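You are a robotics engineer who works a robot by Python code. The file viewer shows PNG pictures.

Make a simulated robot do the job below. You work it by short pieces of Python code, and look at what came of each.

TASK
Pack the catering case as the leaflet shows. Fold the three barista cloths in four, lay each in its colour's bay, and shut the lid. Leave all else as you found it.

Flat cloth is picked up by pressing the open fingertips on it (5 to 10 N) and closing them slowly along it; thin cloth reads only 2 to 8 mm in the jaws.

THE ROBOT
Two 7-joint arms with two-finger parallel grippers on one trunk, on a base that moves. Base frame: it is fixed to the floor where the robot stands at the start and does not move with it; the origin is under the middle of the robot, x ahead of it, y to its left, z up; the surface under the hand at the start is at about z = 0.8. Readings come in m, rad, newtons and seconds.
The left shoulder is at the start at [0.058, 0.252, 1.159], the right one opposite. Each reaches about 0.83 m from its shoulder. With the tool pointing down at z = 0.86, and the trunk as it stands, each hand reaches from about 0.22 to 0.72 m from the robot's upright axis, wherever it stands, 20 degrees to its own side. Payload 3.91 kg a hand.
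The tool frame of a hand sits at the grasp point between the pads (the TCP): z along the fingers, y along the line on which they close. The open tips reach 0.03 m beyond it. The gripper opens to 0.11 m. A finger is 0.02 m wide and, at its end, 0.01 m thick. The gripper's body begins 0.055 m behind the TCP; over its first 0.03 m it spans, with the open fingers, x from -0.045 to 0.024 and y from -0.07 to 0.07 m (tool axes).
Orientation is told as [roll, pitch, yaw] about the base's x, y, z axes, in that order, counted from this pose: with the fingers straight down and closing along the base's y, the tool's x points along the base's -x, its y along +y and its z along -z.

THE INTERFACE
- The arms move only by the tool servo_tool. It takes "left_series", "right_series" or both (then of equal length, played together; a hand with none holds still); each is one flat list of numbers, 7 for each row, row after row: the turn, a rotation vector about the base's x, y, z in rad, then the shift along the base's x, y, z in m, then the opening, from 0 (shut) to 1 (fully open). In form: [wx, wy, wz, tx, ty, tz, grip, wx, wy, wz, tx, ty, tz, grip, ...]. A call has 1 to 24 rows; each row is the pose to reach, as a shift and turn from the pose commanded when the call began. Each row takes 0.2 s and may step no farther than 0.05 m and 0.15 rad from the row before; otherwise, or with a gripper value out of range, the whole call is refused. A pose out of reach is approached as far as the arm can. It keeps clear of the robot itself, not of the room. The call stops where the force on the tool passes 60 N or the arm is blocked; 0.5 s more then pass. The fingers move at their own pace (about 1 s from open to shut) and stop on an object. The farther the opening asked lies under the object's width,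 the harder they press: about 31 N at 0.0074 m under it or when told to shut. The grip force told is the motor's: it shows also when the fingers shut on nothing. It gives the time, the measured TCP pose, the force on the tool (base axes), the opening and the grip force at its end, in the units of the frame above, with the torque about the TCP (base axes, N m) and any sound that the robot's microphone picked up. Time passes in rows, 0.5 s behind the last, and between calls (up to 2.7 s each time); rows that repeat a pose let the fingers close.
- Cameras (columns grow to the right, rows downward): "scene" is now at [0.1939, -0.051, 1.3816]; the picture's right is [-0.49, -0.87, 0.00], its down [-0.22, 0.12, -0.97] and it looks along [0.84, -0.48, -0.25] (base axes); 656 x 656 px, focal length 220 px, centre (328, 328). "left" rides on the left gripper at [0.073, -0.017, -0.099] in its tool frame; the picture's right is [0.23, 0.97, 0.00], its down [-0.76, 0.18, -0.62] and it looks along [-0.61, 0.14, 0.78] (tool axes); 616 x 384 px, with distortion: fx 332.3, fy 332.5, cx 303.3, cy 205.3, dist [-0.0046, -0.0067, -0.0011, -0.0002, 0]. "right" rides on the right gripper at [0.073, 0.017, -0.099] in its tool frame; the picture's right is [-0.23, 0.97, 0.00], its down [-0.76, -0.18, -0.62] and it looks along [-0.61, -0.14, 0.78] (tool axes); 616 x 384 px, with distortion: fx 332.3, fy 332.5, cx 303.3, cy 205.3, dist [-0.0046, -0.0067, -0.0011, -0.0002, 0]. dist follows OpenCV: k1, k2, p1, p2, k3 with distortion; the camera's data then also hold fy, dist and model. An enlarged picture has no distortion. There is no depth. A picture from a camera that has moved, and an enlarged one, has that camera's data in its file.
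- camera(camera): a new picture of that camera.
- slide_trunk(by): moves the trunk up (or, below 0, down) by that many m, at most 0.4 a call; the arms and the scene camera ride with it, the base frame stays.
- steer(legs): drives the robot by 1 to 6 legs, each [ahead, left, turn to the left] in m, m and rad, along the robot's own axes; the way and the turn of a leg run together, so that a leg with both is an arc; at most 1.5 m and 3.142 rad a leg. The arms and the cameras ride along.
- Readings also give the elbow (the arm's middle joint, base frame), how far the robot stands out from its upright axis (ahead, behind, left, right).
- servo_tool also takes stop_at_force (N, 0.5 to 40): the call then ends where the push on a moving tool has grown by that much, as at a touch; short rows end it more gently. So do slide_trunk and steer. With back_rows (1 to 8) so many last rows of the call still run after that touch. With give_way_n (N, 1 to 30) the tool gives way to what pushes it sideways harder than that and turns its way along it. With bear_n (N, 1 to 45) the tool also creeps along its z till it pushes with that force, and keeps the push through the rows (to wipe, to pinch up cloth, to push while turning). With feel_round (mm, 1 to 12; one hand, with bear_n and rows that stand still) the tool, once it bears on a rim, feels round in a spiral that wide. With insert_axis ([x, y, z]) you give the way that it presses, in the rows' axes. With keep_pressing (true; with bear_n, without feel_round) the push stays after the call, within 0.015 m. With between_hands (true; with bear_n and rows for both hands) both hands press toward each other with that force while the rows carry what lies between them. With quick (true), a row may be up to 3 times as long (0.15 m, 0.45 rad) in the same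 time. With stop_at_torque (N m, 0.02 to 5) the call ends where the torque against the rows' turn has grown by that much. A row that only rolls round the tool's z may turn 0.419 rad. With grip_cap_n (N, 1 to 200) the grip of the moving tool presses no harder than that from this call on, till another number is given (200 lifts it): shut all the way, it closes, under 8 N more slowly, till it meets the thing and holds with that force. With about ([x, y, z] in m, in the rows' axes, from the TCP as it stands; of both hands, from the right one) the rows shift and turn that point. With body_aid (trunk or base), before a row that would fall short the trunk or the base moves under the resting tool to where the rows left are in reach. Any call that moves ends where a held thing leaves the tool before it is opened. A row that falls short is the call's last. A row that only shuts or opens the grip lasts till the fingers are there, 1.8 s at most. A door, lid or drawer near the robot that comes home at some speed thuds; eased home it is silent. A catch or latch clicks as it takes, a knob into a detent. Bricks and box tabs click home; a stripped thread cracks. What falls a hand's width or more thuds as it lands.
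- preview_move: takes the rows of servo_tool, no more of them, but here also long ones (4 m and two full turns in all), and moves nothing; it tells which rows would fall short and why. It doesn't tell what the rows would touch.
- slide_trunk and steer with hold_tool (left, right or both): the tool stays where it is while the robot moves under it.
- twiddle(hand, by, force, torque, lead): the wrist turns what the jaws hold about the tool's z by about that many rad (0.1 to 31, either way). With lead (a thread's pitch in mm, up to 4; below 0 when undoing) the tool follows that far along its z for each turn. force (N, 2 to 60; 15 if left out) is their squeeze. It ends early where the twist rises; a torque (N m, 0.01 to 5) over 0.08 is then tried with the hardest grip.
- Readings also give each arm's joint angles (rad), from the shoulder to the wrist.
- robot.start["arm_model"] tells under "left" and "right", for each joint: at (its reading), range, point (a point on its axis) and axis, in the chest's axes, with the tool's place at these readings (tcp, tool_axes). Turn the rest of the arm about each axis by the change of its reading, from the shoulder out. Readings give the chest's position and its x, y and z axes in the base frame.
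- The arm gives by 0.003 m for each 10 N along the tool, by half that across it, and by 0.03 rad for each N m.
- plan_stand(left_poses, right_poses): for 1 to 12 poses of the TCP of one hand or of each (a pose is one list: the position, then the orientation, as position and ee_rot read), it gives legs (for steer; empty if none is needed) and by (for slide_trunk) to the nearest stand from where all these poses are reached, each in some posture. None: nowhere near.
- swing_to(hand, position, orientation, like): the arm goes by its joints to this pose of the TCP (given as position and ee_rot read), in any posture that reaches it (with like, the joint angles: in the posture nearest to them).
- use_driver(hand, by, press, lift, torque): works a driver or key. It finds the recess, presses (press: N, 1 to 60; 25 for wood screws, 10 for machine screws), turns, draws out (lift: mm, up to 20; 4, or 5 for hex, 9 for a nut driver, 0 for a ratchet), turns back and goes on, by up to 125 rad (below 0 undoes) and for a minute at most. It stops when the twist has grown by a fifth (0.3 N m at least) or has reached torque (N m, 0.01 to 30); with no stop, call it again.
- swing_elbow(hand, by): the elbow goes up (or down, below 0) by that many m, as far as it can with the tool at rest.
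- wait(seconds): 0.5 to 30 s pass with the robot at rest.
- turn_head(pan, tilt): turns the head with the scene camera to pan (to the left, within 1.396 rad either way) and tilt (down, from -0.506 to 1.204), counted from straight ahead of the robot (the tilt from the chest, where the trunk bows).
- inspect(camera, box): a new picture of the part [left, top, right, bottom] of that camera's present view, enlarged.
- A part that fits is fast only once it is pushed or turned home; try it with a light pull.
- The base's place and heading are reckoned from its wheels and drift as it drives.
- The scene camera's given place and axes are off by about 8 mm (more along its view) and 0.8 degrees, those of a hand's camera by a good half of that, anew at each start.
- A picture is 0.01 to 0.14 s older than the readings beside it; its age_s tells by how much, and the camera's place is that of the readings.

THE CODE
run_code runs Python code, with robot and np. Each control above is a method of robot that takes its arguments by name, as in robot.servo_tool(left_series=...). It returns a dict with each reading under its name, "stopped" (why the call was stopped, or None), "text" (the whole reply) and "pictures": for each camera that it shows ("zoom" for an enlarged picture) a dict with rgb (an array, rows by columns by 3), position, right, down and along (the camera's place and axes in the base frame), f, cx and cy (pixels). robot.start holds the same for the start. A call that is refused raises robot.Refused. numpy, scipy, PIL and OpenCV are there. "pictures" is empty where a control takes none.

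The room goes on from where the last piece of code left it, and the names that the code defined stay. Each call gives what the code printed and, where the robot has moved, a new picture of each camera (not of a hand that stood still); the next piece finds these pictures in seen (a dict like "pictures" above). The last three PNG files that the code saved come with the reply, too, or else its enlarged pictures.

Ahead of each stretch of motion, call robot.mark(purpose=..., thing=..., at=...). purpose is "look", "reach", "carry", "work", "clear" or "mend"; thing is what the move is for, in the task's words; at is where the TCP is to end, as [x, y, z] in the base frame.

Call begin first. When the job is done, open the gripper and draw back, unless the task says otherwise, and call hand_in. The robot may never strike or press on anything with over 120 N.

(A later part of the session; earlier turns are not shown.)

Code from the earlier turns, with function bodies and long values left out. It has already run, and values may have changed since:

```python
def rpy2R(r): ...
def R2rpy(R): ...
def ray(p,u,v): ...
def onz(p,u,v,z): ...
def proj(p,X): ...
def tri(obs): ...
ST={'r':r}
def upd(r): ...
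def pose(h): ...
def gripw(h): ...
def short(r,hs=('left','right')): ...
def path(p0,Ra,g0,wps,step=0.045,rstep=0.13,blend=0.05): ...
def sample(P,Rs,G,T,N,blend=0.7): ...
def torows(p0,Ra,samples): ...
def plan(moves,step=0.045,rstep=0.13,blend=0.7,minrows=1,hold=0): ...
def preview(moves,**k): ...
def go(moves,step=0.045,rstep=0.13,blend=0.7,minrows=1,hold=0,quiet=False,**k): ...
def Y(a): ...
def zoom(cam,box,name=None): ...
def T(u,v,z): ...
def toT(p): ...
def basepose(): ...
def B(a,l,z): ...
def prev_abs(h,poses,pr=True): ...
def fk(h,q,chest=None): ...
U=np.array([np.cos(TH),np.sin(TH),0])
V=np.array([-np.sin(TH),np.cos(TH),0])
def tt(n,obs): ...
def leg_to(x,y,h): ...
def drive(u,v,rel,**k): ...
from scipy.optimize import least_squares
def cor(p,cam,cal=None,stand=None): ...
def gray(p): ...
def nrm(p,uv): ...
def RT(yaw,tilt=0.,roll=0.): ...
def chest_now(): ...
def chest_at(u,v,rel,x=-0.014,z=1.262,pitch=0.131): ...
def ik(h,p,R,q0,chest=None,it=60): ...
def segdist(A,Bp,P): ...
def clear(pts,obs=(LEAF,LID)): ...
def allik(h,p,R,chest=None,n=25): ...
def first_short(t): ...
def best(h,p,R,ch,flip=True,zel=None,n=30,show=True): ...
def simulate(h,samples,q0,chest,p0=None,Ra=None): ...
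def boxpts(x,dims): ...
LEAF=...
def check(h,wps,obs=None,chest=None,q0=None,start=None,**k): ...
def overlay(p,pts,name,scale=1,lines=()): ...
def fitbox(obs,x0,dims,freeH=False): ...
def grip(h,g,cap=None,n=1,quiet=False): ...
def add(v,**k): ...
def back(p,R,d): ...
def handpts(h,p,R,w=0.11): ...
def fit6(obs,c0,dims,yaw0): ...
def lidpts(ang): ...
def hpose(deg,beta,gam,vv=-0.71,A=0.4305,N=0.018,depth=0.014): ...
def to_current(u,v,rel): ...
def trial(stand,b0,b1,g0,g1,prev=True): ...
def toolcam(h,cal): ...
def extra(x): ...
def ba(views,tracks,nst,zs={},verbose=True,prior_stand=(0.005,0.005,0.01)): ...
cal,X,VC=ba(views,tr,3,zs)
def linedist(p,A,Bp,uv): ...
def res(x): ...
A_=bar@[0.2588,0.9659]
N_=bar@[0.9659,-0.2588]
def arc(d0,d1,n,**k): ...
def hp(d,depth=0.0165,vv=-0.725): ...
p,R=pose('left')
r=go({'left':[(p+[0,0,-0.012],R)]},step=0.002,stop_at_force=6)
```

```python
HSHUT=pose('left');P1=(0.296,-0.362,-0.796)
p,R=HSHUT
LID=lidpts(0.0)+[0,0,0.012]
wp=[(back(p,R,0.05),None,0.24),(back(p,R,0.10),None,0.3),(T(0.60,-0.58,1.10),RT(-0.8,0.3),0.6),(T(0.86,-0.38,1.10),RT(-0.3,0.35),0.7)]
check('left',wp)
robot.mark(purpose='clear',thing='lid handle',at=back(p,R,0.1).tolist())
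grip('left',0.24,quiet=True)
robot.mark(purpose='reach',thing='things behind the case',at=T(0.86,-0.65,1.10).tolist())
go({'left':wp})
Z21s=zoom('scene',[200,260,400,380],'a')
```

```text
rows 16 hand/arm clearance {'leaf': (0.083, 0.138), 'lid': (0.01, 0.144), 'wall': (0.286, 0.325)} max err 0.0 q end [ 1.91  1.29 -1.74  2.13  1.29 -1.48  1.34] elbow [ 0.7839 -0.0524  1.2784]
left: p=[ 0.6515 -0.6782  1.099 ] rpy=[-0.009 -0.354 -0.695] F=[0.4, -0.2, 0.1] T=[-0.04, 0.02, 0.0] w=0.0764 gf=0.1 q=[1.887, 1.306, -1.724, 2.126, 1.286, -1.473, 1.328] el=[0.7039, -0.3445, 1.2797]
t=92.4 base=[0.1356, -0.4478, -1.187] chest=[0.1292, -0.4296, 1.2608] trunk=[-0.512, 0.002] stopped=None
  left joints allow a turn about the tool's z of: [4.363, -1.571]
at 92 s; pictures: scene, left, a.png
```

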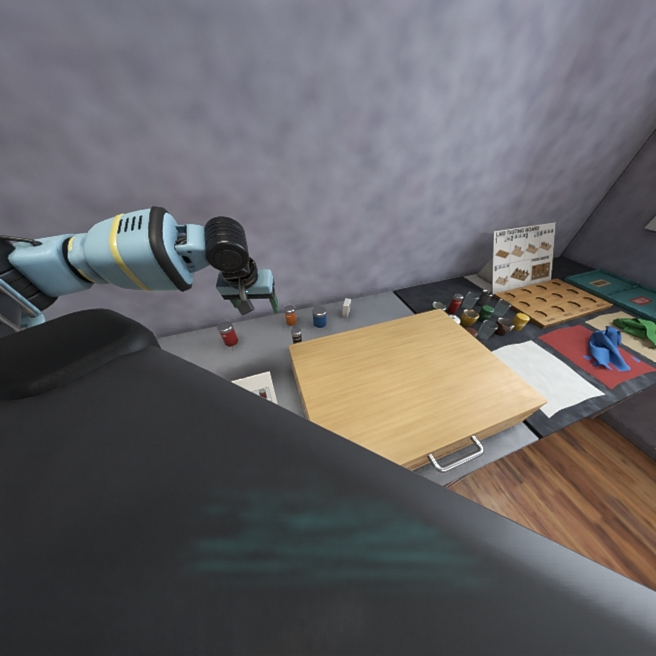

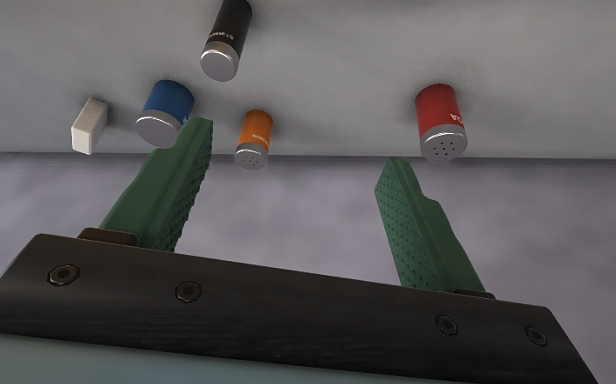

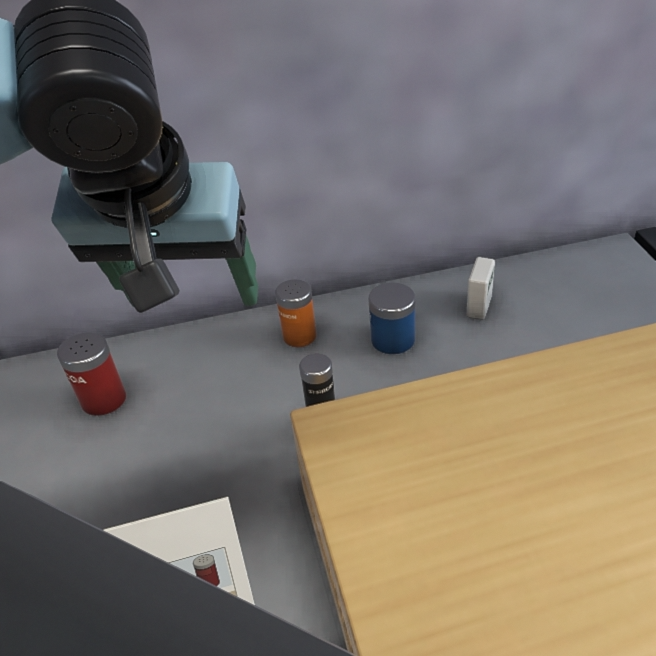

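```python
L21=seen['left']
Z21=zoom('left',[50,0,330,180],'a')
Z21b=zoom('scene',[275,280,365,355],'b')
Z21h=zoom('scene',[400,400,520,500],'c')
```

```text
at 92 s; pictures: a.png, b.png, c.png
```

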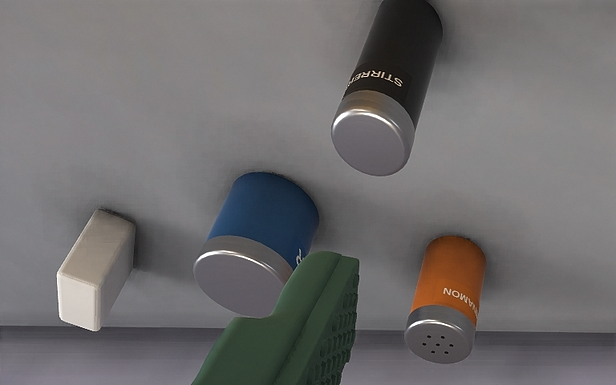

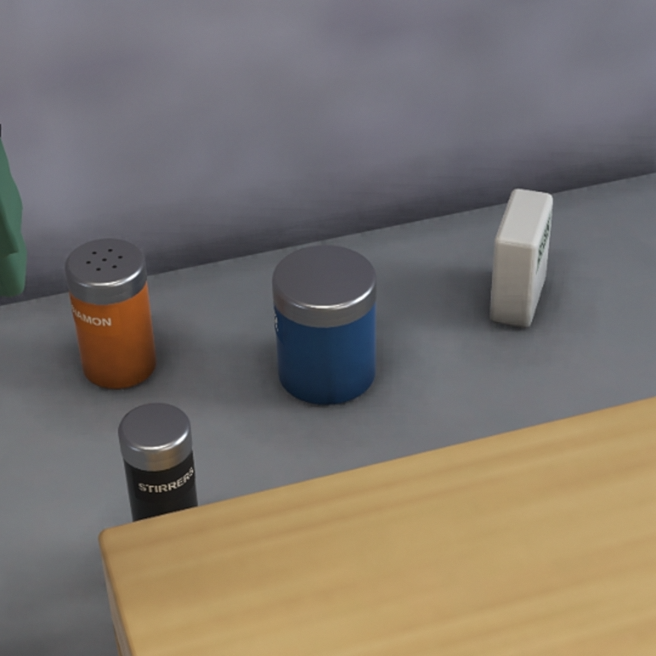

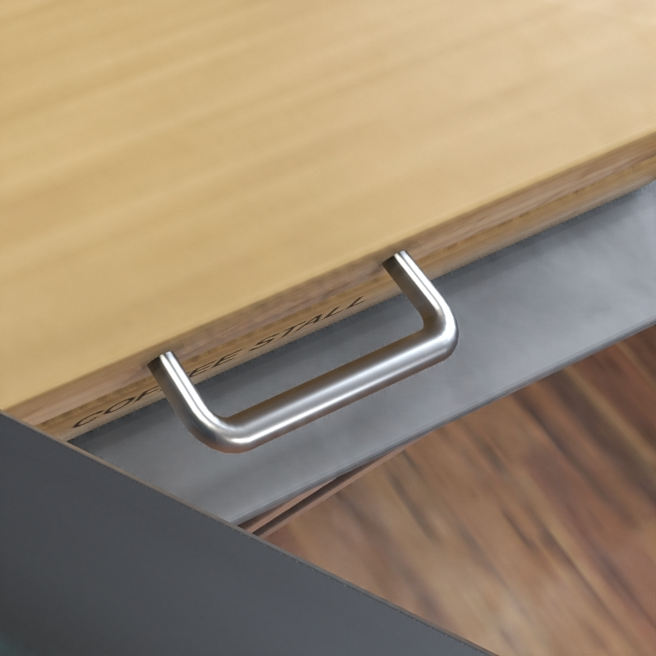

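```python
a=cor(Z21,'left');b=cor(Z21b,'scene');c=VC['Z8']
IT={}
IT['stir']=toT(tt('stir',[(a,368,141),(b,155,427),(c,209,207)]))
IT['sugar']=toT(tt('sugar',[(a,239,284),(b,325,277),(c,302,271)]))
IT['cinn']=toT(tt('cinn',[(a,437,344),(b,105,261),(c,398,253)]))
IT['cocoa']=toT(tt('cocoa',[(cor(L21,'left'),444,147),(cor(Z21s,'scene'),82,347),(VC['Z8b'],173,312),(VC['Z7l'],121,325)]))
for n,o in dict(tNL=[(a,102,286),(b,496,238)],tNR=[(a,55,273),(b,538,243)],tFR=[(a,58,319),(b,553,193)],tFL=[(a,98,332),(b,513,189)],tbNL=[(a,137,222),(b,490,320)],tbNR=[(a,98,207),(b,531,328)]).items(): tt(n,o)
print('lid BL',toT(onz(b,100,530,0.93)),toT(onz(b,100,530,0.94)))
for n,(p_,l_,r_) in dict(stir=(b,(118,432),(191,425)),sugar=(b,(272,282),(376,277)),cinn=(b,(65,266),(147,260))).items(): print(n,np.linalg.norm(onz(p_,*l_,IT[n][2]-0.003)-onz(p_,*r_,IT[n][2]-0.003)))
```

```text
stir [ 0.9466 -0.4836  0.8922] [array([3.6, 5.4]), array([ 3. , -0.2]), array([-2.2, -1.9])]
sugar [ 1.0595 -0.6082  0.868 ] [array([4.1, 1.3]), array([3. , 0.3]), array([-1. ,  0.2])]
cinn [ 1.1079 -0.4919  0.8746] [array([1.6, 0.4]), array([ 1.6, -0.3]), array([-0.3, -0.1])]
cocoa [ 1.072  -0.2411  0.8829] [array([0.3, 1.7]), array([0.2, 0.6]), array([-0.5, -2. ]), array([-0.8, -0.2])]
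tNL [ 1.0709 -0.717   0.8588] [array([-0.2,  1.8]), array([0. , 2.1])]
tNR [ 1.0537 -0.7362  0.8632] [array([-0.1,  1. ]), array([0. , 1.1])]
tFR [ 1.0959 -0.7647  0.8645] [array([-0. ,  0.3]), array([0. , 0.3])]
tFL [ 1.11   -0.7443  0.8634] [array([ 0. , -0.4]), array([-0. , -0.5])]
tbNL [ 1.0678 -0.7149  0.7991] [array([-0.2,  0.8]), array([-0.1,  0.9])]
tbNR [ 1.0554 -0.7372  0.797 ] [array([-0.,  0.]), array([-0.,  0.])]
lid BL [ 0.8532 -0.4386  0.93  ] [ 0.8437 -0.4378  0.94  ]
stir 0.035765492012942206
sugar 0.05940067968283687
cinn 0.04637024533611438
at 92 s; pictures: none, as the robot has not moved
```

```python
ps=T(0.9466,-0.4836,0.885);Rs=RT(-0.6,0.0)
wp=[(T(0.93,-0.47,1.0),Rs,0.62),(ps+[0,0,0.07],Rs,0.6)]
check('left',wp+[(ps,Rs,0.6)])
robot.mark(purpose='reach',thing='STIRRERS tube',at=ps.tolist())
go({'left':wp})
def circ(c,r,z): return [T(c[0]+r*np.cos(a),c[1]+r*np.sin(a),z) for a in np.linspace(0,2*np.pi,41)]
Z22=zoom('left',[190,30,430,200]);overlay(cor(Z22,'left'),[],'a',1.5,[circ(IT['stir'],0.018,0.892)])
```

```text
rows 7 hand/arm clearance {'leaf': (0.103, 0.094), 'lid': (0.033, 0.116), 'wall': (0.166, 0.188)} max err 0.0 q end [ 1.48  0.71 -1.79  1.04  1.61 -1.18  0.54] elbow [ 0.8006 -0.2383  1.1923]
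left: p=[ 0.6913 -0.8098  0.9574] rpy=[ 0.004 -0.002 -0.994] F=[-0.4, 0.5, 0.1] T=[0.03, 0.01, -0.01] w=0.066 gf=0.1 q=[1.595, 0.775, -1.759, 1.164, 1.602, -1.306, 0.586] el=[0.665, -0.5129, 1.2272]
t=93.9 base=[0.1355, -0.4478, -1.187] chest=[0.1287, -0.4293, 1.2609] trunk=[-0.512, 0.002] stopped=None
  left joints allow a turn about the tool's z of: [3.491, -2.443]
at 94 s; pictures: scene, left, a.png
```

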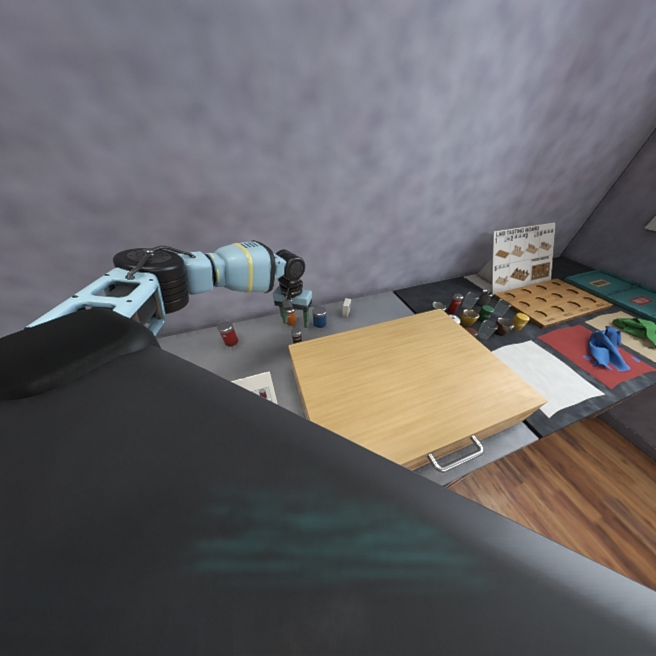

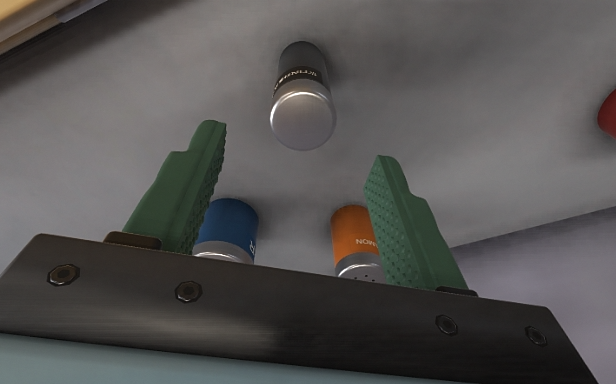

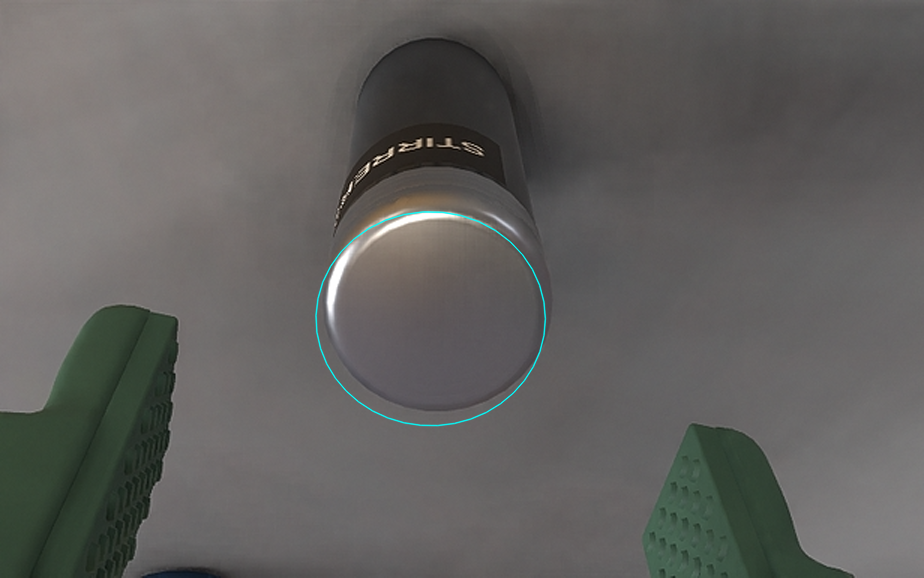

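```python
ps=ps+T(-0.0012,0.0018,0)
go({'left':[(ps+[0,0,0.04],Rs,0.56),(ps,Rs,0.54)]},step=0.03,quiet=True)
grip('left',0.0,30)
p,R=pose('left');zg=p[2]
R2=RT(0.2,0.0);SP={'stir':np.array([0.91,-0.10])}
wp=[(p+[0,0,0.06],None),(T(0.92,-0.30,0.97),RT(-0.15)),(T(*SP['stir'],0.94),R2),(T(*SP['stir'],zg+0.008),R2)]
check('left',wp)
robot.mark(purpose='carry',thing='STIRRERS tube',at=T(*SP['stir'],zg).tolist())
go({'left':wp},quiet=True)
go({'left':[(T(*SP['stir'],zg-0.006),R2)]},step=0.004,stop_at_force=4)
print(toT(pose('left')[0]),zg)
```

```text
left: p=[ 0.6897 -0.8062  0.8843] rpy=[ 0.002  0.008 -0.982] F=[-0.4, -0.1, 0.3] T=[-0.01, 0.03, -0.01] w=0.0335 gf=31.0 q=[1.482, 0.714, -1.789, 1.054, 1.606, -1.182, 0.555] el=[0.6535, -0.5245, 1.1908]
t=96.1 base=[0.1355, -0.4478, -1.187] chest=[0.1305, -0.4311, 1.2611] trunk=[-0.512, 0.002] stopped=None
  left joints allow a turn about the tool's z of: [3.491, -2.443]
rows 12 hand/arm clearance {'leaf': (0.133, 0.103), 'lid': (0.052, 0.132), 'wall': (0.167, 0.189)} max err 0.0 q end [ 1.55  1.7  -1.99  1.67  1.53 -1.    0.98] elbow [0.7048 0.0594 1.2489]
left: p=[ 0.8024 -0.4384  0.8844] rpy=[ 0.    -0.003 -0.192] F=[0.2, -0.1, 0.8] T=[-0.02, 0.03, 0.0] w=0.0335 gf=31.2 q=[1.532, 1.686, -2.004, 1.66, 1.531, -0.972, 0.977] el=[0.6739, -0.2151, 1.2499]
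t=100.3 base=[0.1356, -0.4478, -1.187] chest=[0.1286, -0.4301, 1.2612] trunk=[-0.513, 0.001] stopped=stopped in row 4 (left hand): the force on the tool changed by as much as was asked; the commanded pose now lies on the row's line, as far along as the tool got
  left joints allow a turn about the tool's z of: [3.84, -1.92]
  stopped in row 4 (left hand): the force on the tool changed by as much as was asked; the commanded pose now lies on the row's line, as far along as the tool got
[ 0.9089 -0.0995  0.8844] 0.8843
at 100 s; pictures: scene, left
```

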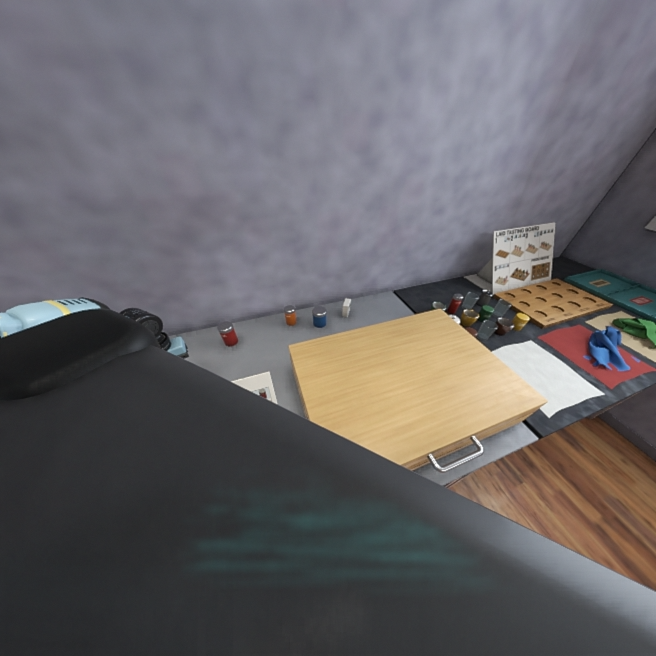

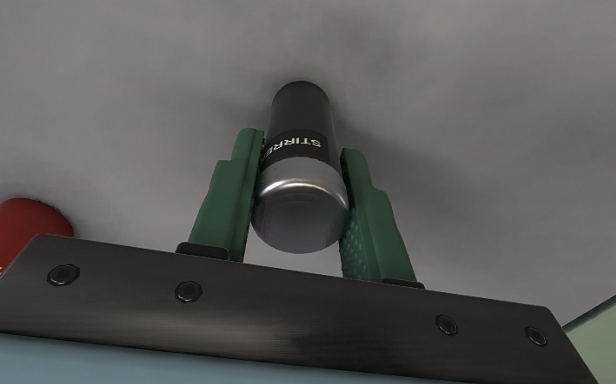

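```python
Rc=robot.camera(camera='right')['pictures']['right']
z=zoom('right',[230,0,450,140],'a');z=cor(z,'right')
print(toT(np.array(Rc['position'])))
for uv in((323,27),(340,2),(344,95)): print([toT(onz(cor(Rc,'right'),*uv,zz)) for zz in (0,0.8)])
```

```text
[ 0.2313 -0.8934  1.3544]
[array([ 0.4285, -1.0762,  0.    ]), array([ 0.3109, -0.974 ,  0.8   ])]
[array([ 0.4361, -0.9798,  0.    ]), array([ 0.314 , -0.9349,  0.8   ])]
[array([ 0.64  , -1.2407,  0.    ]), array([ 0.3967, -1.0408,  0.8   ])]
at 100 s; pictures: a.png
```

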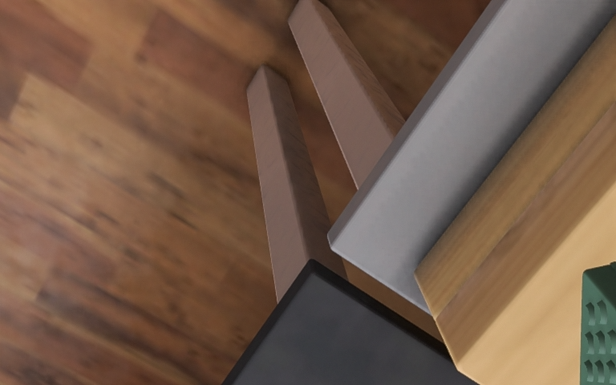

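```python
th=basepose()[1]
for z in (0.70,):
  for x in (-0.03,-0.10):
    for yaw in (0,0.8,1.57):
        Rr=rpy2R([0,0,th+yaw]);ys=np.arange(0.40,0.0,-0.02)
        t=prev_abs('left',[(B(0.25,0.5,0.95),rpy2R([0,0,th+1.0])),(B(0.1,0.45,0.8),Rr)]+[(B(x,y_,z),Rr) for y_ in ys],False)
        f=first_short(t);print(z,x,yaw,f, None if not f or f[0]<3 else round(ys[f[0]-3]+f[2],3))
```

```text
0.7 -0.03 0 (13, "the arm would meet the robot's body", 0.02) 0.22
0.7 -0.03 0.8 (11, "the arm would meet the robot's body", 0.013) 0.253
0.7 -0.03 1.57 (12, "the arm would meet the robot's body", 0.014) 0.234
0.7 -0.1 0 (13, "the arm would meet the robot's body", 0.019) 0.219
0.7 -0.1 0.8 (13, "the arm would meet the robot's body", 0.018) 0.218
0.7 -0.1 1.57 (11, "the arm would meet the robot's body", 0.022) 0.262
at 100 s; pictures: scene
```

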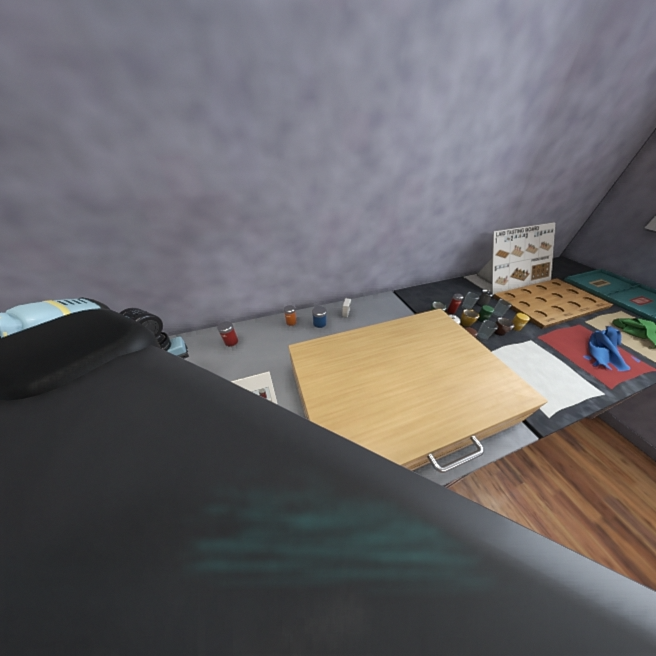

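```python
p,R=pose('left')
robot.mark(purpose='clear',thing='STIRRERS tube',at=(p+[0,0,0.11]).tolist())
grip('left',0.5,quiet=True)
go({'left':[(p+[0,0,0.055],None,0.52),(p+T(0.05,0,0.11),RT(0.2,0.35),0.68)]},quiet=True)
pc=T(1.103,-0.492,0.868);Rcn=RT(-0.05,0.35)
robot.mark(purpose='reach',thing='CINNAMON shaker',at=pc.tolist())
drive(0.27,-0.58,-1.05)
print(toT(pose('left')[0]))
check('left',[(back(pc,Rcn,0.08),Rcn,0.68),(pc,Rcn,0.65)])
```

```text
left: p=[ 0.7188 -0.8342  0.9923] rpy=[-0.008 -0.349 -0.449] F=[-0.1, -0.4, -0.1] T=[-0.03, 0.0, 0.0] w=0.0743 gf=0.0 q=[1.578, 1.826, -1.751, 1.848, 1.189, -1.108, 1.147] el=[0.6038, -0.5147, 1.2585]
right: p=[-0.3465 -1.1007  1.2566] rpy=[ 0.    -0.002 -1.446] F=[0.3, 0.4, 0.7] T=[0.0, 0.0, -0.02] w=0.1099 gf=0.1 q=[-0.264, 2.224, 0.456, 1.634, 2.168, -1.515, 0.321] el=[-0.4572, -0.8134, 1.4448]
t=111.8 base=[0.032, -0.6355, -1.447] chest=[0.0303, -0.6245, 1.2613] trunk=[-0.513, 0.001] stopped=None
leg [ 0.158 -0.152 -0.254] dt 9.700000000000003 base uv [ 0.2718 -0.5753  0.    ] rel -1.056
[ 0.9825 -0.4973  0.9923]
rows 5 hand/arm clearance {'leaf': (0.22, 0.117), 'lid': (0.097, 0.149), 'wall': (0.043, 0.097)} max err 0.0 q end [ 1.38  1.39 -1.97  1.05  1.62 -0.66  0.77] elbow [ 0.814  -0.367   1.2206]
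at 112 s; pictures: scene, right, left
```

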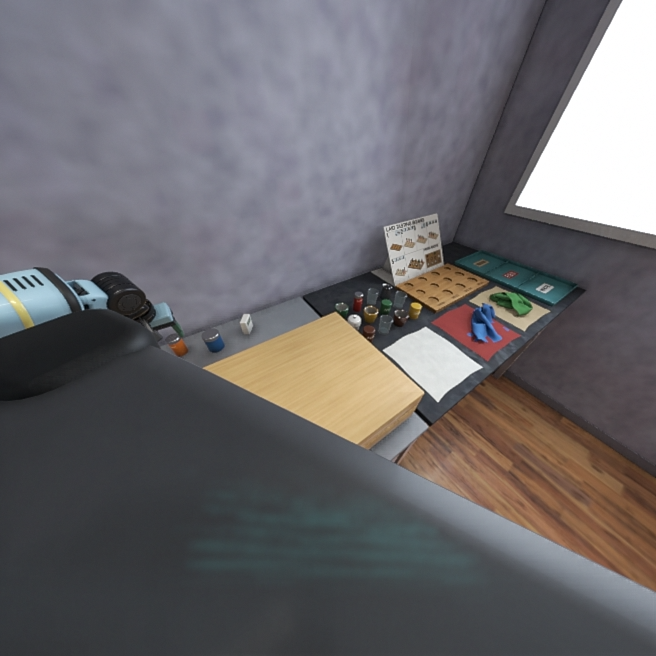

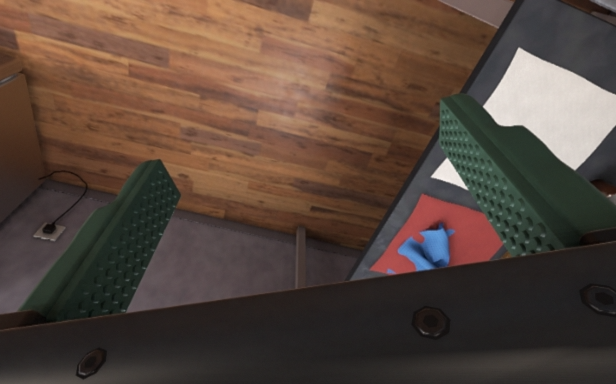

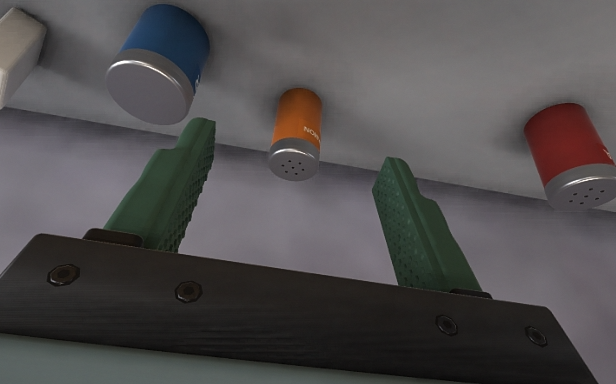

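```python
l=cor(seen['left'],'left')
for n,uv in dict(cinn=(293,166),sugar=(147,93),cocoa=(587,195)).items():
    q=toT(onz(l,*uv,IT[n][2]));print(n,q,q-IT[n])
overlay(l,[],'a',2,[circ(IT['cinn'],0.022,0.874),circ(IT['sugar'],0.029,0.867),circ(IT['cocoa'],0.025,0.883)])
```

```text
cinn [ 1.1092 -0.4949  0.8746] [ 0.0012 -0.003   0.    ]
sugar [ 1.0596 -0.6118  0.868 ] [ 0.0001 -0.0036  0.    ]
cocoa [ 1.0735 -0.243   0.8829] [ 0.0015 -0.0019  0.    ]
at 112 s; pictures: a.png
```

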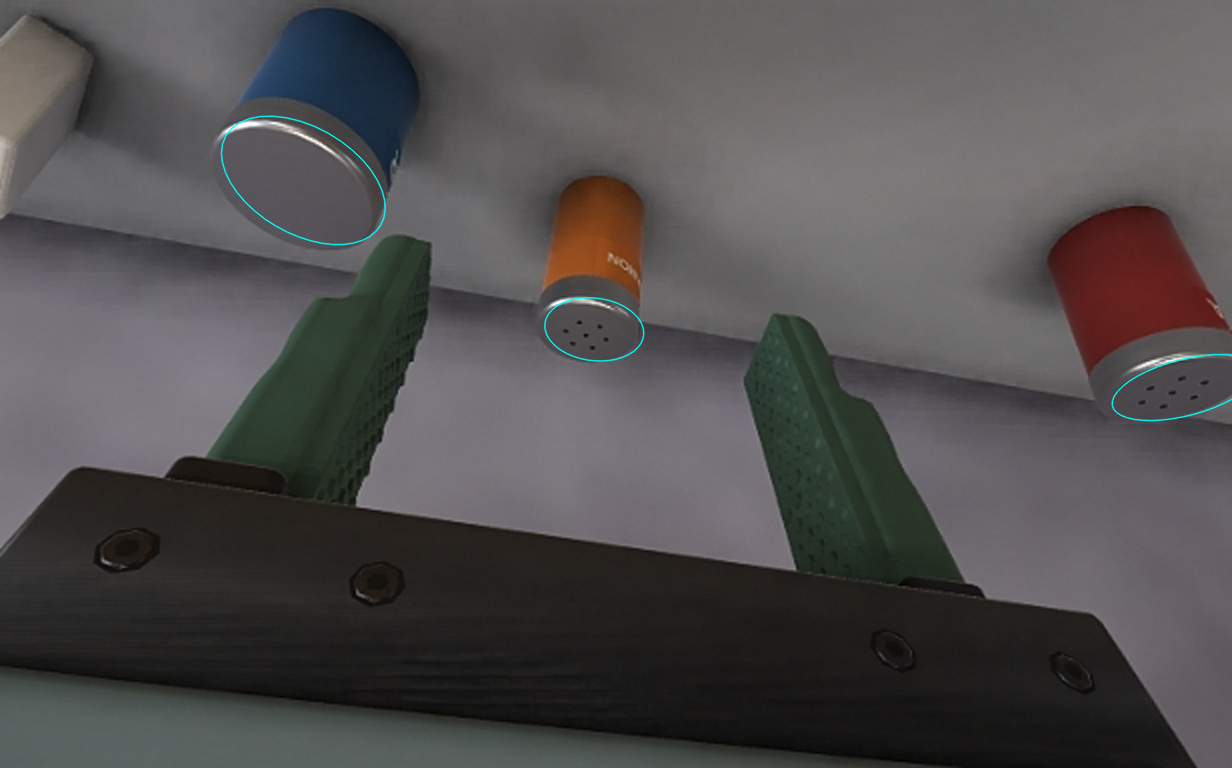

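```python
def gp(c,yaw,tilt,z):
    return T(c[0]-0.015*np.sin(tilt)*np.cos(yaw),c[1]-0.015*np.sin(tilt)*np.sin(yaw),z),RT(yaw,tilt)
def setdown(name,c,yaw,tilt,zg,via,gopen):
    pd,Rd=gp(c,yaw,tilt,zg)
    robot.mark(purpose='carry',thing=name,at=pd.tolist())
    wp=via+[(pd+[0,0,0.05],Rd),(pd+[0,0,0.008],Rd)]
    check('left',wp);go({'left':wp},quiet=True)
    r=go({'left':[(pd-[0,0,0.008],Rd)]},step=0.004,stop_at_force=4,quiet=True)
    print(name,'down at',toT(pose('left')[0]),zg,r['stopped'] is not None,gripw('left'))
    p,R=pose('left');robot.mark(purpose='clear',thing=name,at=back(p,R,0.06).tolist())
    grip('left',gopen,quiet=True);return p,R
pc,Rcn=gp((1.109,-0.495),-0.05,0.35,0.866)
go({'left':[(back(pc,Rcn,0.07),Rcn,0.66),(pc,Rcn,0.64)]},step=0.03,quiet=True)
grip('left',0.0,30)
p,R=pose('left');SP['cinn']=np.array([0.995,-0.325])
p,R=setdown('CINNAMON shaker',SP['cinn'],0.15,0.35,p[2],[(p+T(-0.005,0,0.04),None)],0.58)
pg,Rg=gp((1.06,-0.612),-0.27,0.3,0.860)
robot.mark(purpose='reach',thing='SUGAR jar',at=pg.tolist())
wp=[(back(p,R,0.07),None,0.6),(T(1.0,-0.5,0.97),RT(-0.1,0.32),0.72),(back(pg,Rg,0.075),Rg,0.78)]
check('left',wp+[(pg,Rg,0.76)]);go({'left':wp})
l=cor(robot.camera(camera='left')['pictures']['left'],'left');overlay(l,[],'a',2,[circ((1.06,-0.612),0.029,0.867)])
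```

```text
left: p=[ 0.8311 -0.8801  0.8678] rpy=[ 0.001 -0.349 -0.442] F=[-0.4, 0.8, -0.1] T=[0.03, -0.01, -0.03] w=0.0437 gf=31.1 q=[1.323, 1.382, -1.897, 1.037, 1.604, -0.67, 0.775] el=[0.6125, -0.6514, 1.2166]
t=114.8 base=[0.032, -0.6356, -1.447] chest=[0.0292, -0.6251, 1.2611] trunk=[-0.513, 0.001] stopped=None
  left joints allow a turn about the tool's z of: [3.665, -2.094]
rows 7 hand/arm clearance {'leaf': (0.179, 0.12), 'lid': (0.053, 0.119), 'wall': (0.044, 0.099)} max err 0.0 q end [ 1.37  1.9  -2.06  1.58  1.24 -0.57  1.17] elbow [ 0.7345 -0.2278  1.2715]
CINNAMON shaker down at [ 0.9899 -0.3242  0.8667] 0.8678 True 0.0437
rows 10 hand/arm clearance {'leaf': (0.168, 0.112), 'lid': (0.054, 0.125), 'wall': (0.084, 0.133)} max err 0.0 q end [ 1.3   1.27 -1.76  1.16  1.44 -0.78  0.81] elbow [ 0.8191 -0.4068  1.2035]
left: p=[ 0.7264 -0.9538  0.9317] rpy=[ 0.006 -0.308 -0.667] F=[0.5, -0.6, -0.5] T=[-0.02, 0.01, -0.02] w=0.0856 gf=0.2 q=[1.358, 1.436, -1.623, 1.438, 1.312, -0.974, 0.909] el=[0.6138, -0.6425, 1.23]
t=121.4 base=[0.032, -0.6356, -1.447] chest=[0.0288, -0.6252, 1.2601] trunk=[-0.512, 0.002] stopped=None
  left joints allow a turn about the tool's z of: [3.84, -2.094]
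at 121 s; pictures: scene, left, a.png
```

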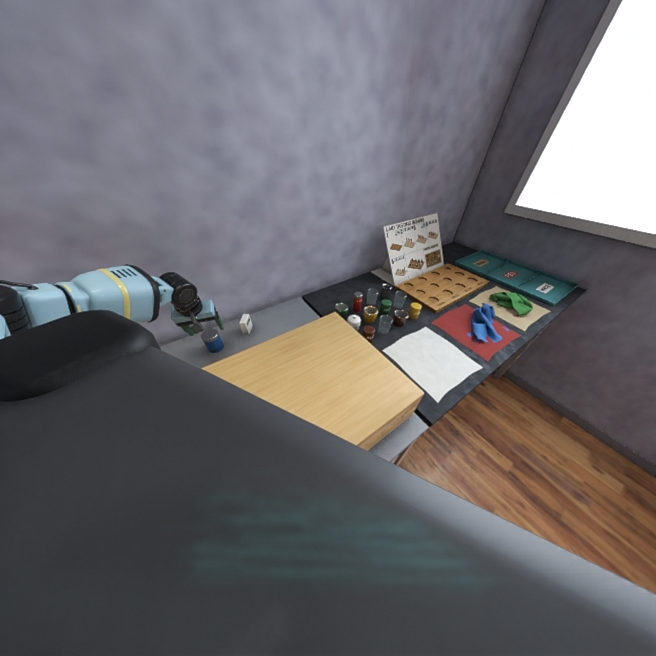

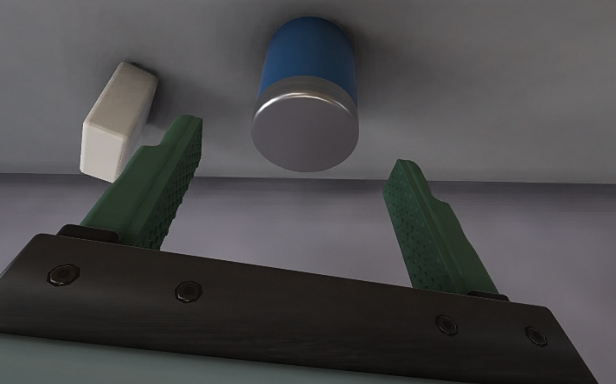

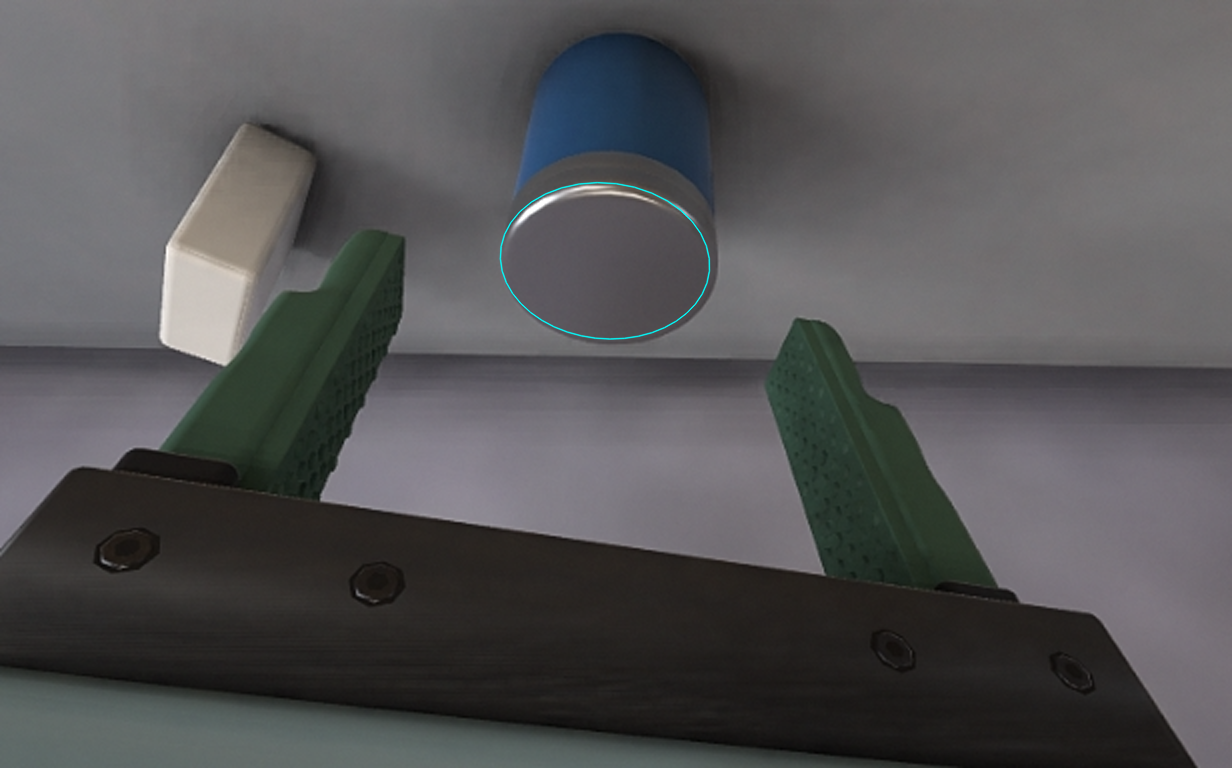

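```python
def fitbox2(obs,x0):
    def res(x):
        P=boxpts(x[:3],x[3:6]);return np.concatenate([(proj(p,P[k])-[a,b])*min(1,700/p['f']) for p,k,a,b in obs]+[(x[3:6]-[0.055,0.025,0.063])/0.002])
    s=least_squares(res,list(x0)+[0.055,0.025,0.063]);print('fit',s.x,'rms',np.sqrt((s.fun**2).mean()));return s.x
xt=fitbox2([(l,k,a/2,b/2) for k,a,b in[('NR',166,245),('NL',251,275),('FR',159,343),('FL',229,366),('bNR',245,122),('bNL',317,155)]],[1.082,-0.744,-0.61])
pg,Rg=gp((1.0605,-0.610),-0.27,0.3,0.860)
go({'left':[(back(pg,Rg,0.04),Rg,0.76),(pg,Rg,0.74)]},step=0.03,quiet=True)
grip('left',0.0,30)
p,R=pose('left');SP['sugar']=np.array([0.89,-0.215])
p,R=setdown('SUGAR jar',SP['sugar'],0.3,0.3,p[2],[(p+T(-0.01,0.01,0.08),None),(T(0.96,-0.43,0.985),RT(0.0,0.3)),(T(0.89,-0.25,0.975),RT(0.3,0.3))],0.68)
pg,Rg=gp(xt[:2],xt[2],0.55,0.866)
robot.mark(purpose='reach',thing='TIMER',at=pg.tolist())
wp=[(back(p,R,0.07),None,0.68),(T(0.92,-0.35,1.0),RT(0.1,0.35),0.6),(T(1.0,-0.62,0.99),RT(-0.45,0.5),0.5),(back(pg,Rg,0.075),Rg,0.5)]
check('left',wp+[(pg,Rg,0.5)]);go({'left':wp})
Z23=zoom('left',[190,0,430,180]);overlay(cor(Z23,'left'),boxpts(xt[:3],xt[3:]).values(),'a',1.5)
```

```text
fit [ 1.0836 -0.7462 -0.6162  0.0549  0.0234  0.062 ] rms 0.6938457480240284
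left: p=[ 0.7423 -0.9638  0.8604] rpy=[ 0.001 -0.296 -0.665] F=[-0.8, -0.1, 0.1] T=[0.01, 0.0, -0.06] w=0.0577 gf=30.3 q=[1.274, 1.272, -1.728, 1.161, 1.44, -0.785, 0.803] el=[0.6059, -0.6867, 1.2046]
t=124.1 base=[0.032, -0.6356, -1.447] chest=[0.0291, -0.6259, 1.2606] trunk=[-0.512, 0.002] stopped=None
  left joints allow a turn about the tool's z of: [3.84, -2.094]
rows 13 hand/arm clearance {'leaf': (0.083, 0.05), 'lid': (0.065, 0.139), 'wall': (0.089, 0.138)} max err 0.0 q end [ 1.57  2.29 -2.24  1.75  1.14 -0.62  1.09] elbow [ 0.6266 -0.1536  1.266 ]
SUGAR jar down at [ 0.8869 -0.2138  0.8608] 0.8604 True 0.0577
rows 16 hand/arm clearance {'leaf': (0.075, 0.052), 'lid': (0.062, 0.11), 'wall': (0.073, 0.139)} max err 0.0001 q end [ 1.29  1.04 -1.69  0.97  1.33 -0.56  0.6 ] elbow [ 0.819  -0.479   1.1755]
left: p=[ 0.6932 -1.064   0.9304] rpy=[-0.006 -0.547 -1.001] F=[0.0, 0.3, 0.2] T=[0.0, 0.03, 0.0] w=0.0554 gf=0.1 q=[1.401, 1.248, -1.686, 1.337, 1.159, -0.719, 0.787] el=[0.6002, -0.7008, 1.2138]
t=132.8 base=[0.0319, -0.6355, -1.447] chest=[0.0296, -0.6237, 1.2603] trunk=[-0.512, 0.003] stopped=None
  left joints allow a turn about the tool's z of: [3.84, -2.269]
at 133 s; pictures: scene, left, a.png
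```

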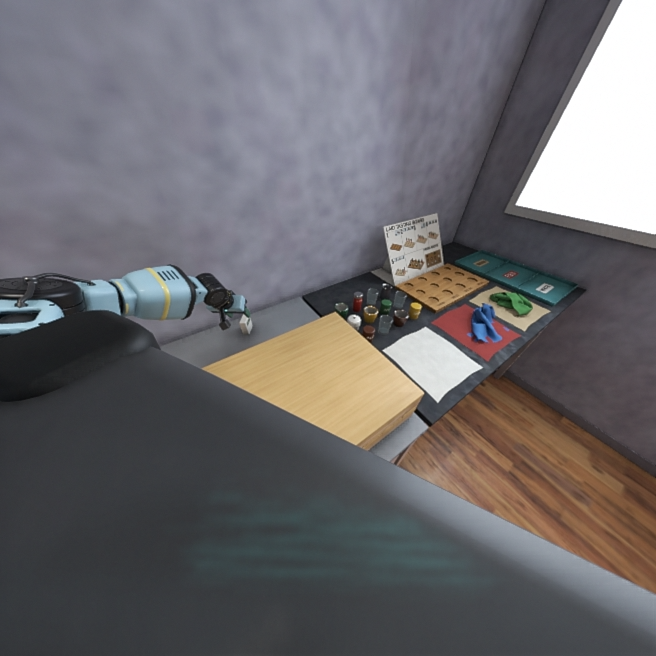

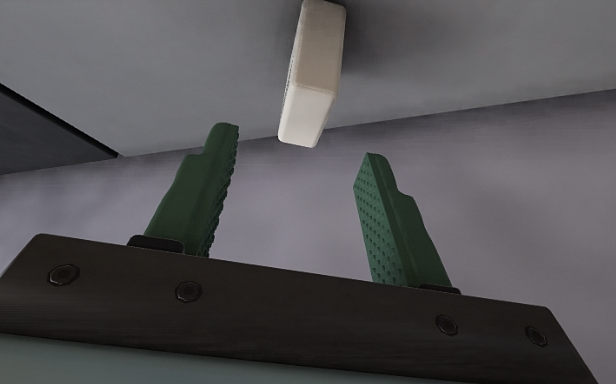

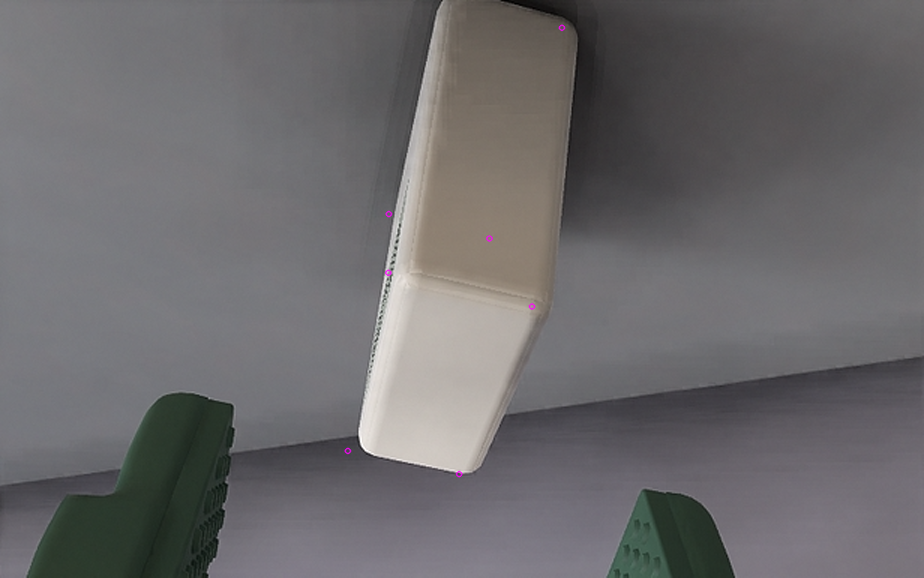

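```python
pg=pg+Rg[:,1]*0.003
go({'left':[(back(pg,Rg,0.04),Rg,0.48),(pg,Rg,0.45)]},step=0.03,quiet=True)
grip('left',0.0,25)
p,R=pose('left');SP['timer']=np.array([0.885,-0.335])
pd,Rd=gp(SP['timer'],-0.9,0.55,p[2])
via=[(p+T(-0.01,0.01,0.08),None),(T(0.97,-0.55,0.985),RT(-0.75,0.55)),(T(0.89,-0.37,0.975),Rd)]
check('left',via+[(pd,Rd)])
print(toT(handpts('left',pd,Rd)[0][-4]))
```

```text
left: p=[ 0.7163 -1.0964  0.8637] rpy=[ 0.002 -0.555 -1.012] F=[-0.2, -0.2, 0.6] T=[-0.01, 0.03, -0.01] w=0.0255 gf=23.7 q=[1.267, 1.03, -1.662, 0.941, 1.337, -0.559, 0.565] el=[0.5709, -0.755, 1.1712]
t=135.0 base=[0.032, -0.6356, -1.447] chest=[0.0299, -0.6261, 1.2599] trunk=[-0.512, 0.003] stopped=None
  left joints allow a turn about the tool's z of: [3.491, -2.443]
rows 14 hand/arm clearance {'leaf': (0.088, 0.024), 'lid': (0.052, 0.123), 'wall': (0.083, 0.139)} max err 0.0001 q end [ 1.7   2.31 -2.33  1.78  1.86 -0.34 -0.72] elbow [ 0.6179 -0.1501  1.2375]
[ 0.7885 -0.2424  0.914 ]
at 135 s; pictures: scene, left
```

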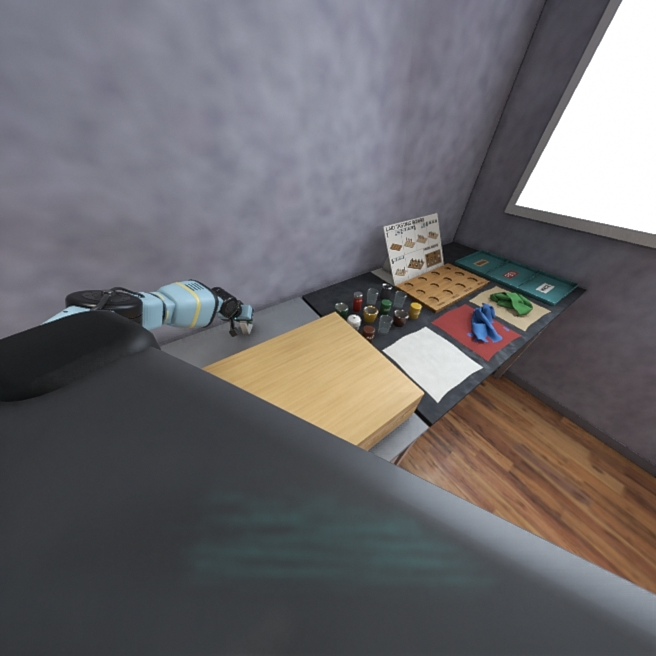

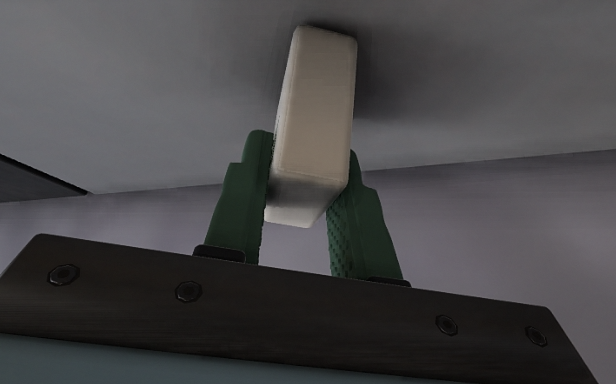

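```python
def cyl(c,r,h): return np.array([T(c[0]+rr*np.cos(a),c[1]+rr*np.sin(a),z) for a in np.linspace(0,6.28,16) for rr in(r,r/2) for z in np.linspace(0.8,h,8)])
ITEMS=np.vstack([cyl((0.909,-0.0995),0.018,0.894),cyl((0.891,-0.2125),0.03,0.869),cyl((0.995,-0.3235),0.023,0.876),cyl((1.0735,-0.243),0.025,0.884)])
for c,yaw in(((0.915,-0.335),-1.3),((0.915,-0.335),-1.0),((0.915,-0.335),-0.5),((0.905,-0.335),-1.57)):
    pd,Rd=gp(c,yaw,0.55,p[2]);via=[(p+T(-0.01,0.01,0.08),None),(T(0.98,-0.55,0.985),RT((yaw-0.6)/2,0.55)),(T(c[0],-0.37,0.975),Rd)]
    print(c,yaw,end=' ');check('left',via+[(pd,Rd)],obs=dict(leaf=LEAF,lid=LID,items=ITEMS))
```

```text
(0.915, -0.335) -1.3 rows 14 hand/arm clearance {'leaf': (0.153, 0.036), 'lid': (0.068, 0.123), 'items': (0.015, 0.102)} max err 0.0 q end [ 1.9   2.25 -2.31  1.5   2.13 -0.74 -1.36] elbow [ 0.6407 -0.1649  1.2002]
(0.915, -0.335) -1.0 rows 14 hand/arm clearance {'leaf': (0.127, 0.032), 'lid': (0.071, 0.123), 'items': (0.028, 0.103)} max err 0.0 q end [ 1.82  2.28 -2.31  1.64  1.98 -0.5  -0.95] elbow [ 0.6289 -0.1571  1.214 ]
(0.915, -0.335) -0.5 rows 14 hand/arm clearance {'leaf': (0.076, 0.041), 'lid': (0.061, 0.123), 'items': (0.04, 0.117)} max err 0.0 q end [ 1.6   2.2  -2.33  1.84  0.81 -0.25  0.76] elbow [ 0.6515 -0.1649  1.2547]
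(0.905, -0.335) -1.57 rows 14 hand/arm clearance {'leaf': (0.162, 0.048), 'lid': (0.059, 0.123), 'items': (0.015, 0.102)} max err 0.0 q end [ 1.9   2.19 -2.33  1.42  2.22 -0.89 -1.66] elbow [ 0.6578 -0.1735  1.2024]
at 135 s; pictures: none, as the robot has not moved
```

```python
SP['timer']=np.array([0.92,-0.335]);zg=p[2]
pd,Rd=gp(SP['timer'],-0.5,0.55,zg)
robot.mark(purpose='carry',thing='TIMER',at=pd.tolist())
go({'left':[(p+T(-0.01,0.01,0.08),None),(T(0.98,-0.58,0.985),RT(-0.55,0.55)),(T(0.915,-0.40,0.98),Rd),(pd+[0,0,0.075],Rd)]})
print(toT(np.array(ST['r']['left_elbow'])));check('left',[(pd,Rd)],obs=dict(leaf=LEAF,lid=LID,items=ITEMS))
```

```text
left: p=[ 0.7205 -0.653   0.9417] rpy=[ 0.008 -0.544 -0.892] F=[-0.5, -0.5, -0.2] T=[0.02, -0.02, 0.0] w=0.0253 gf=23.3 q=[1.286, 2.265, -2.004, 1.965, 1.114, -0.265, 0.593] el=[0.5314, -0.3976, 1.3234]
t=137.9 base=[0.032, -0.6356, -1.447] chest=[0.0301, -0.6255, 1.2601] trunk=[-0.512, 0.003] stopped=None
  left joints allow a turn about the tool's z of: [6.283, -2.793]
[ 0.6428 -0.1651  1.3234]
rows 2 hand/arm clearance {'leaf': (0.08, 0.042), 'lid': (0.064, 0.123), 'items': (0.035, 0.116)} max err 0.0 q end [ 1.62  2.2  -2.33  1.82  0.87 -0.26  0.69] elbow [ 0.6516 -0.1644  1.2507]
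at 138 s; pictures: scene, left
```

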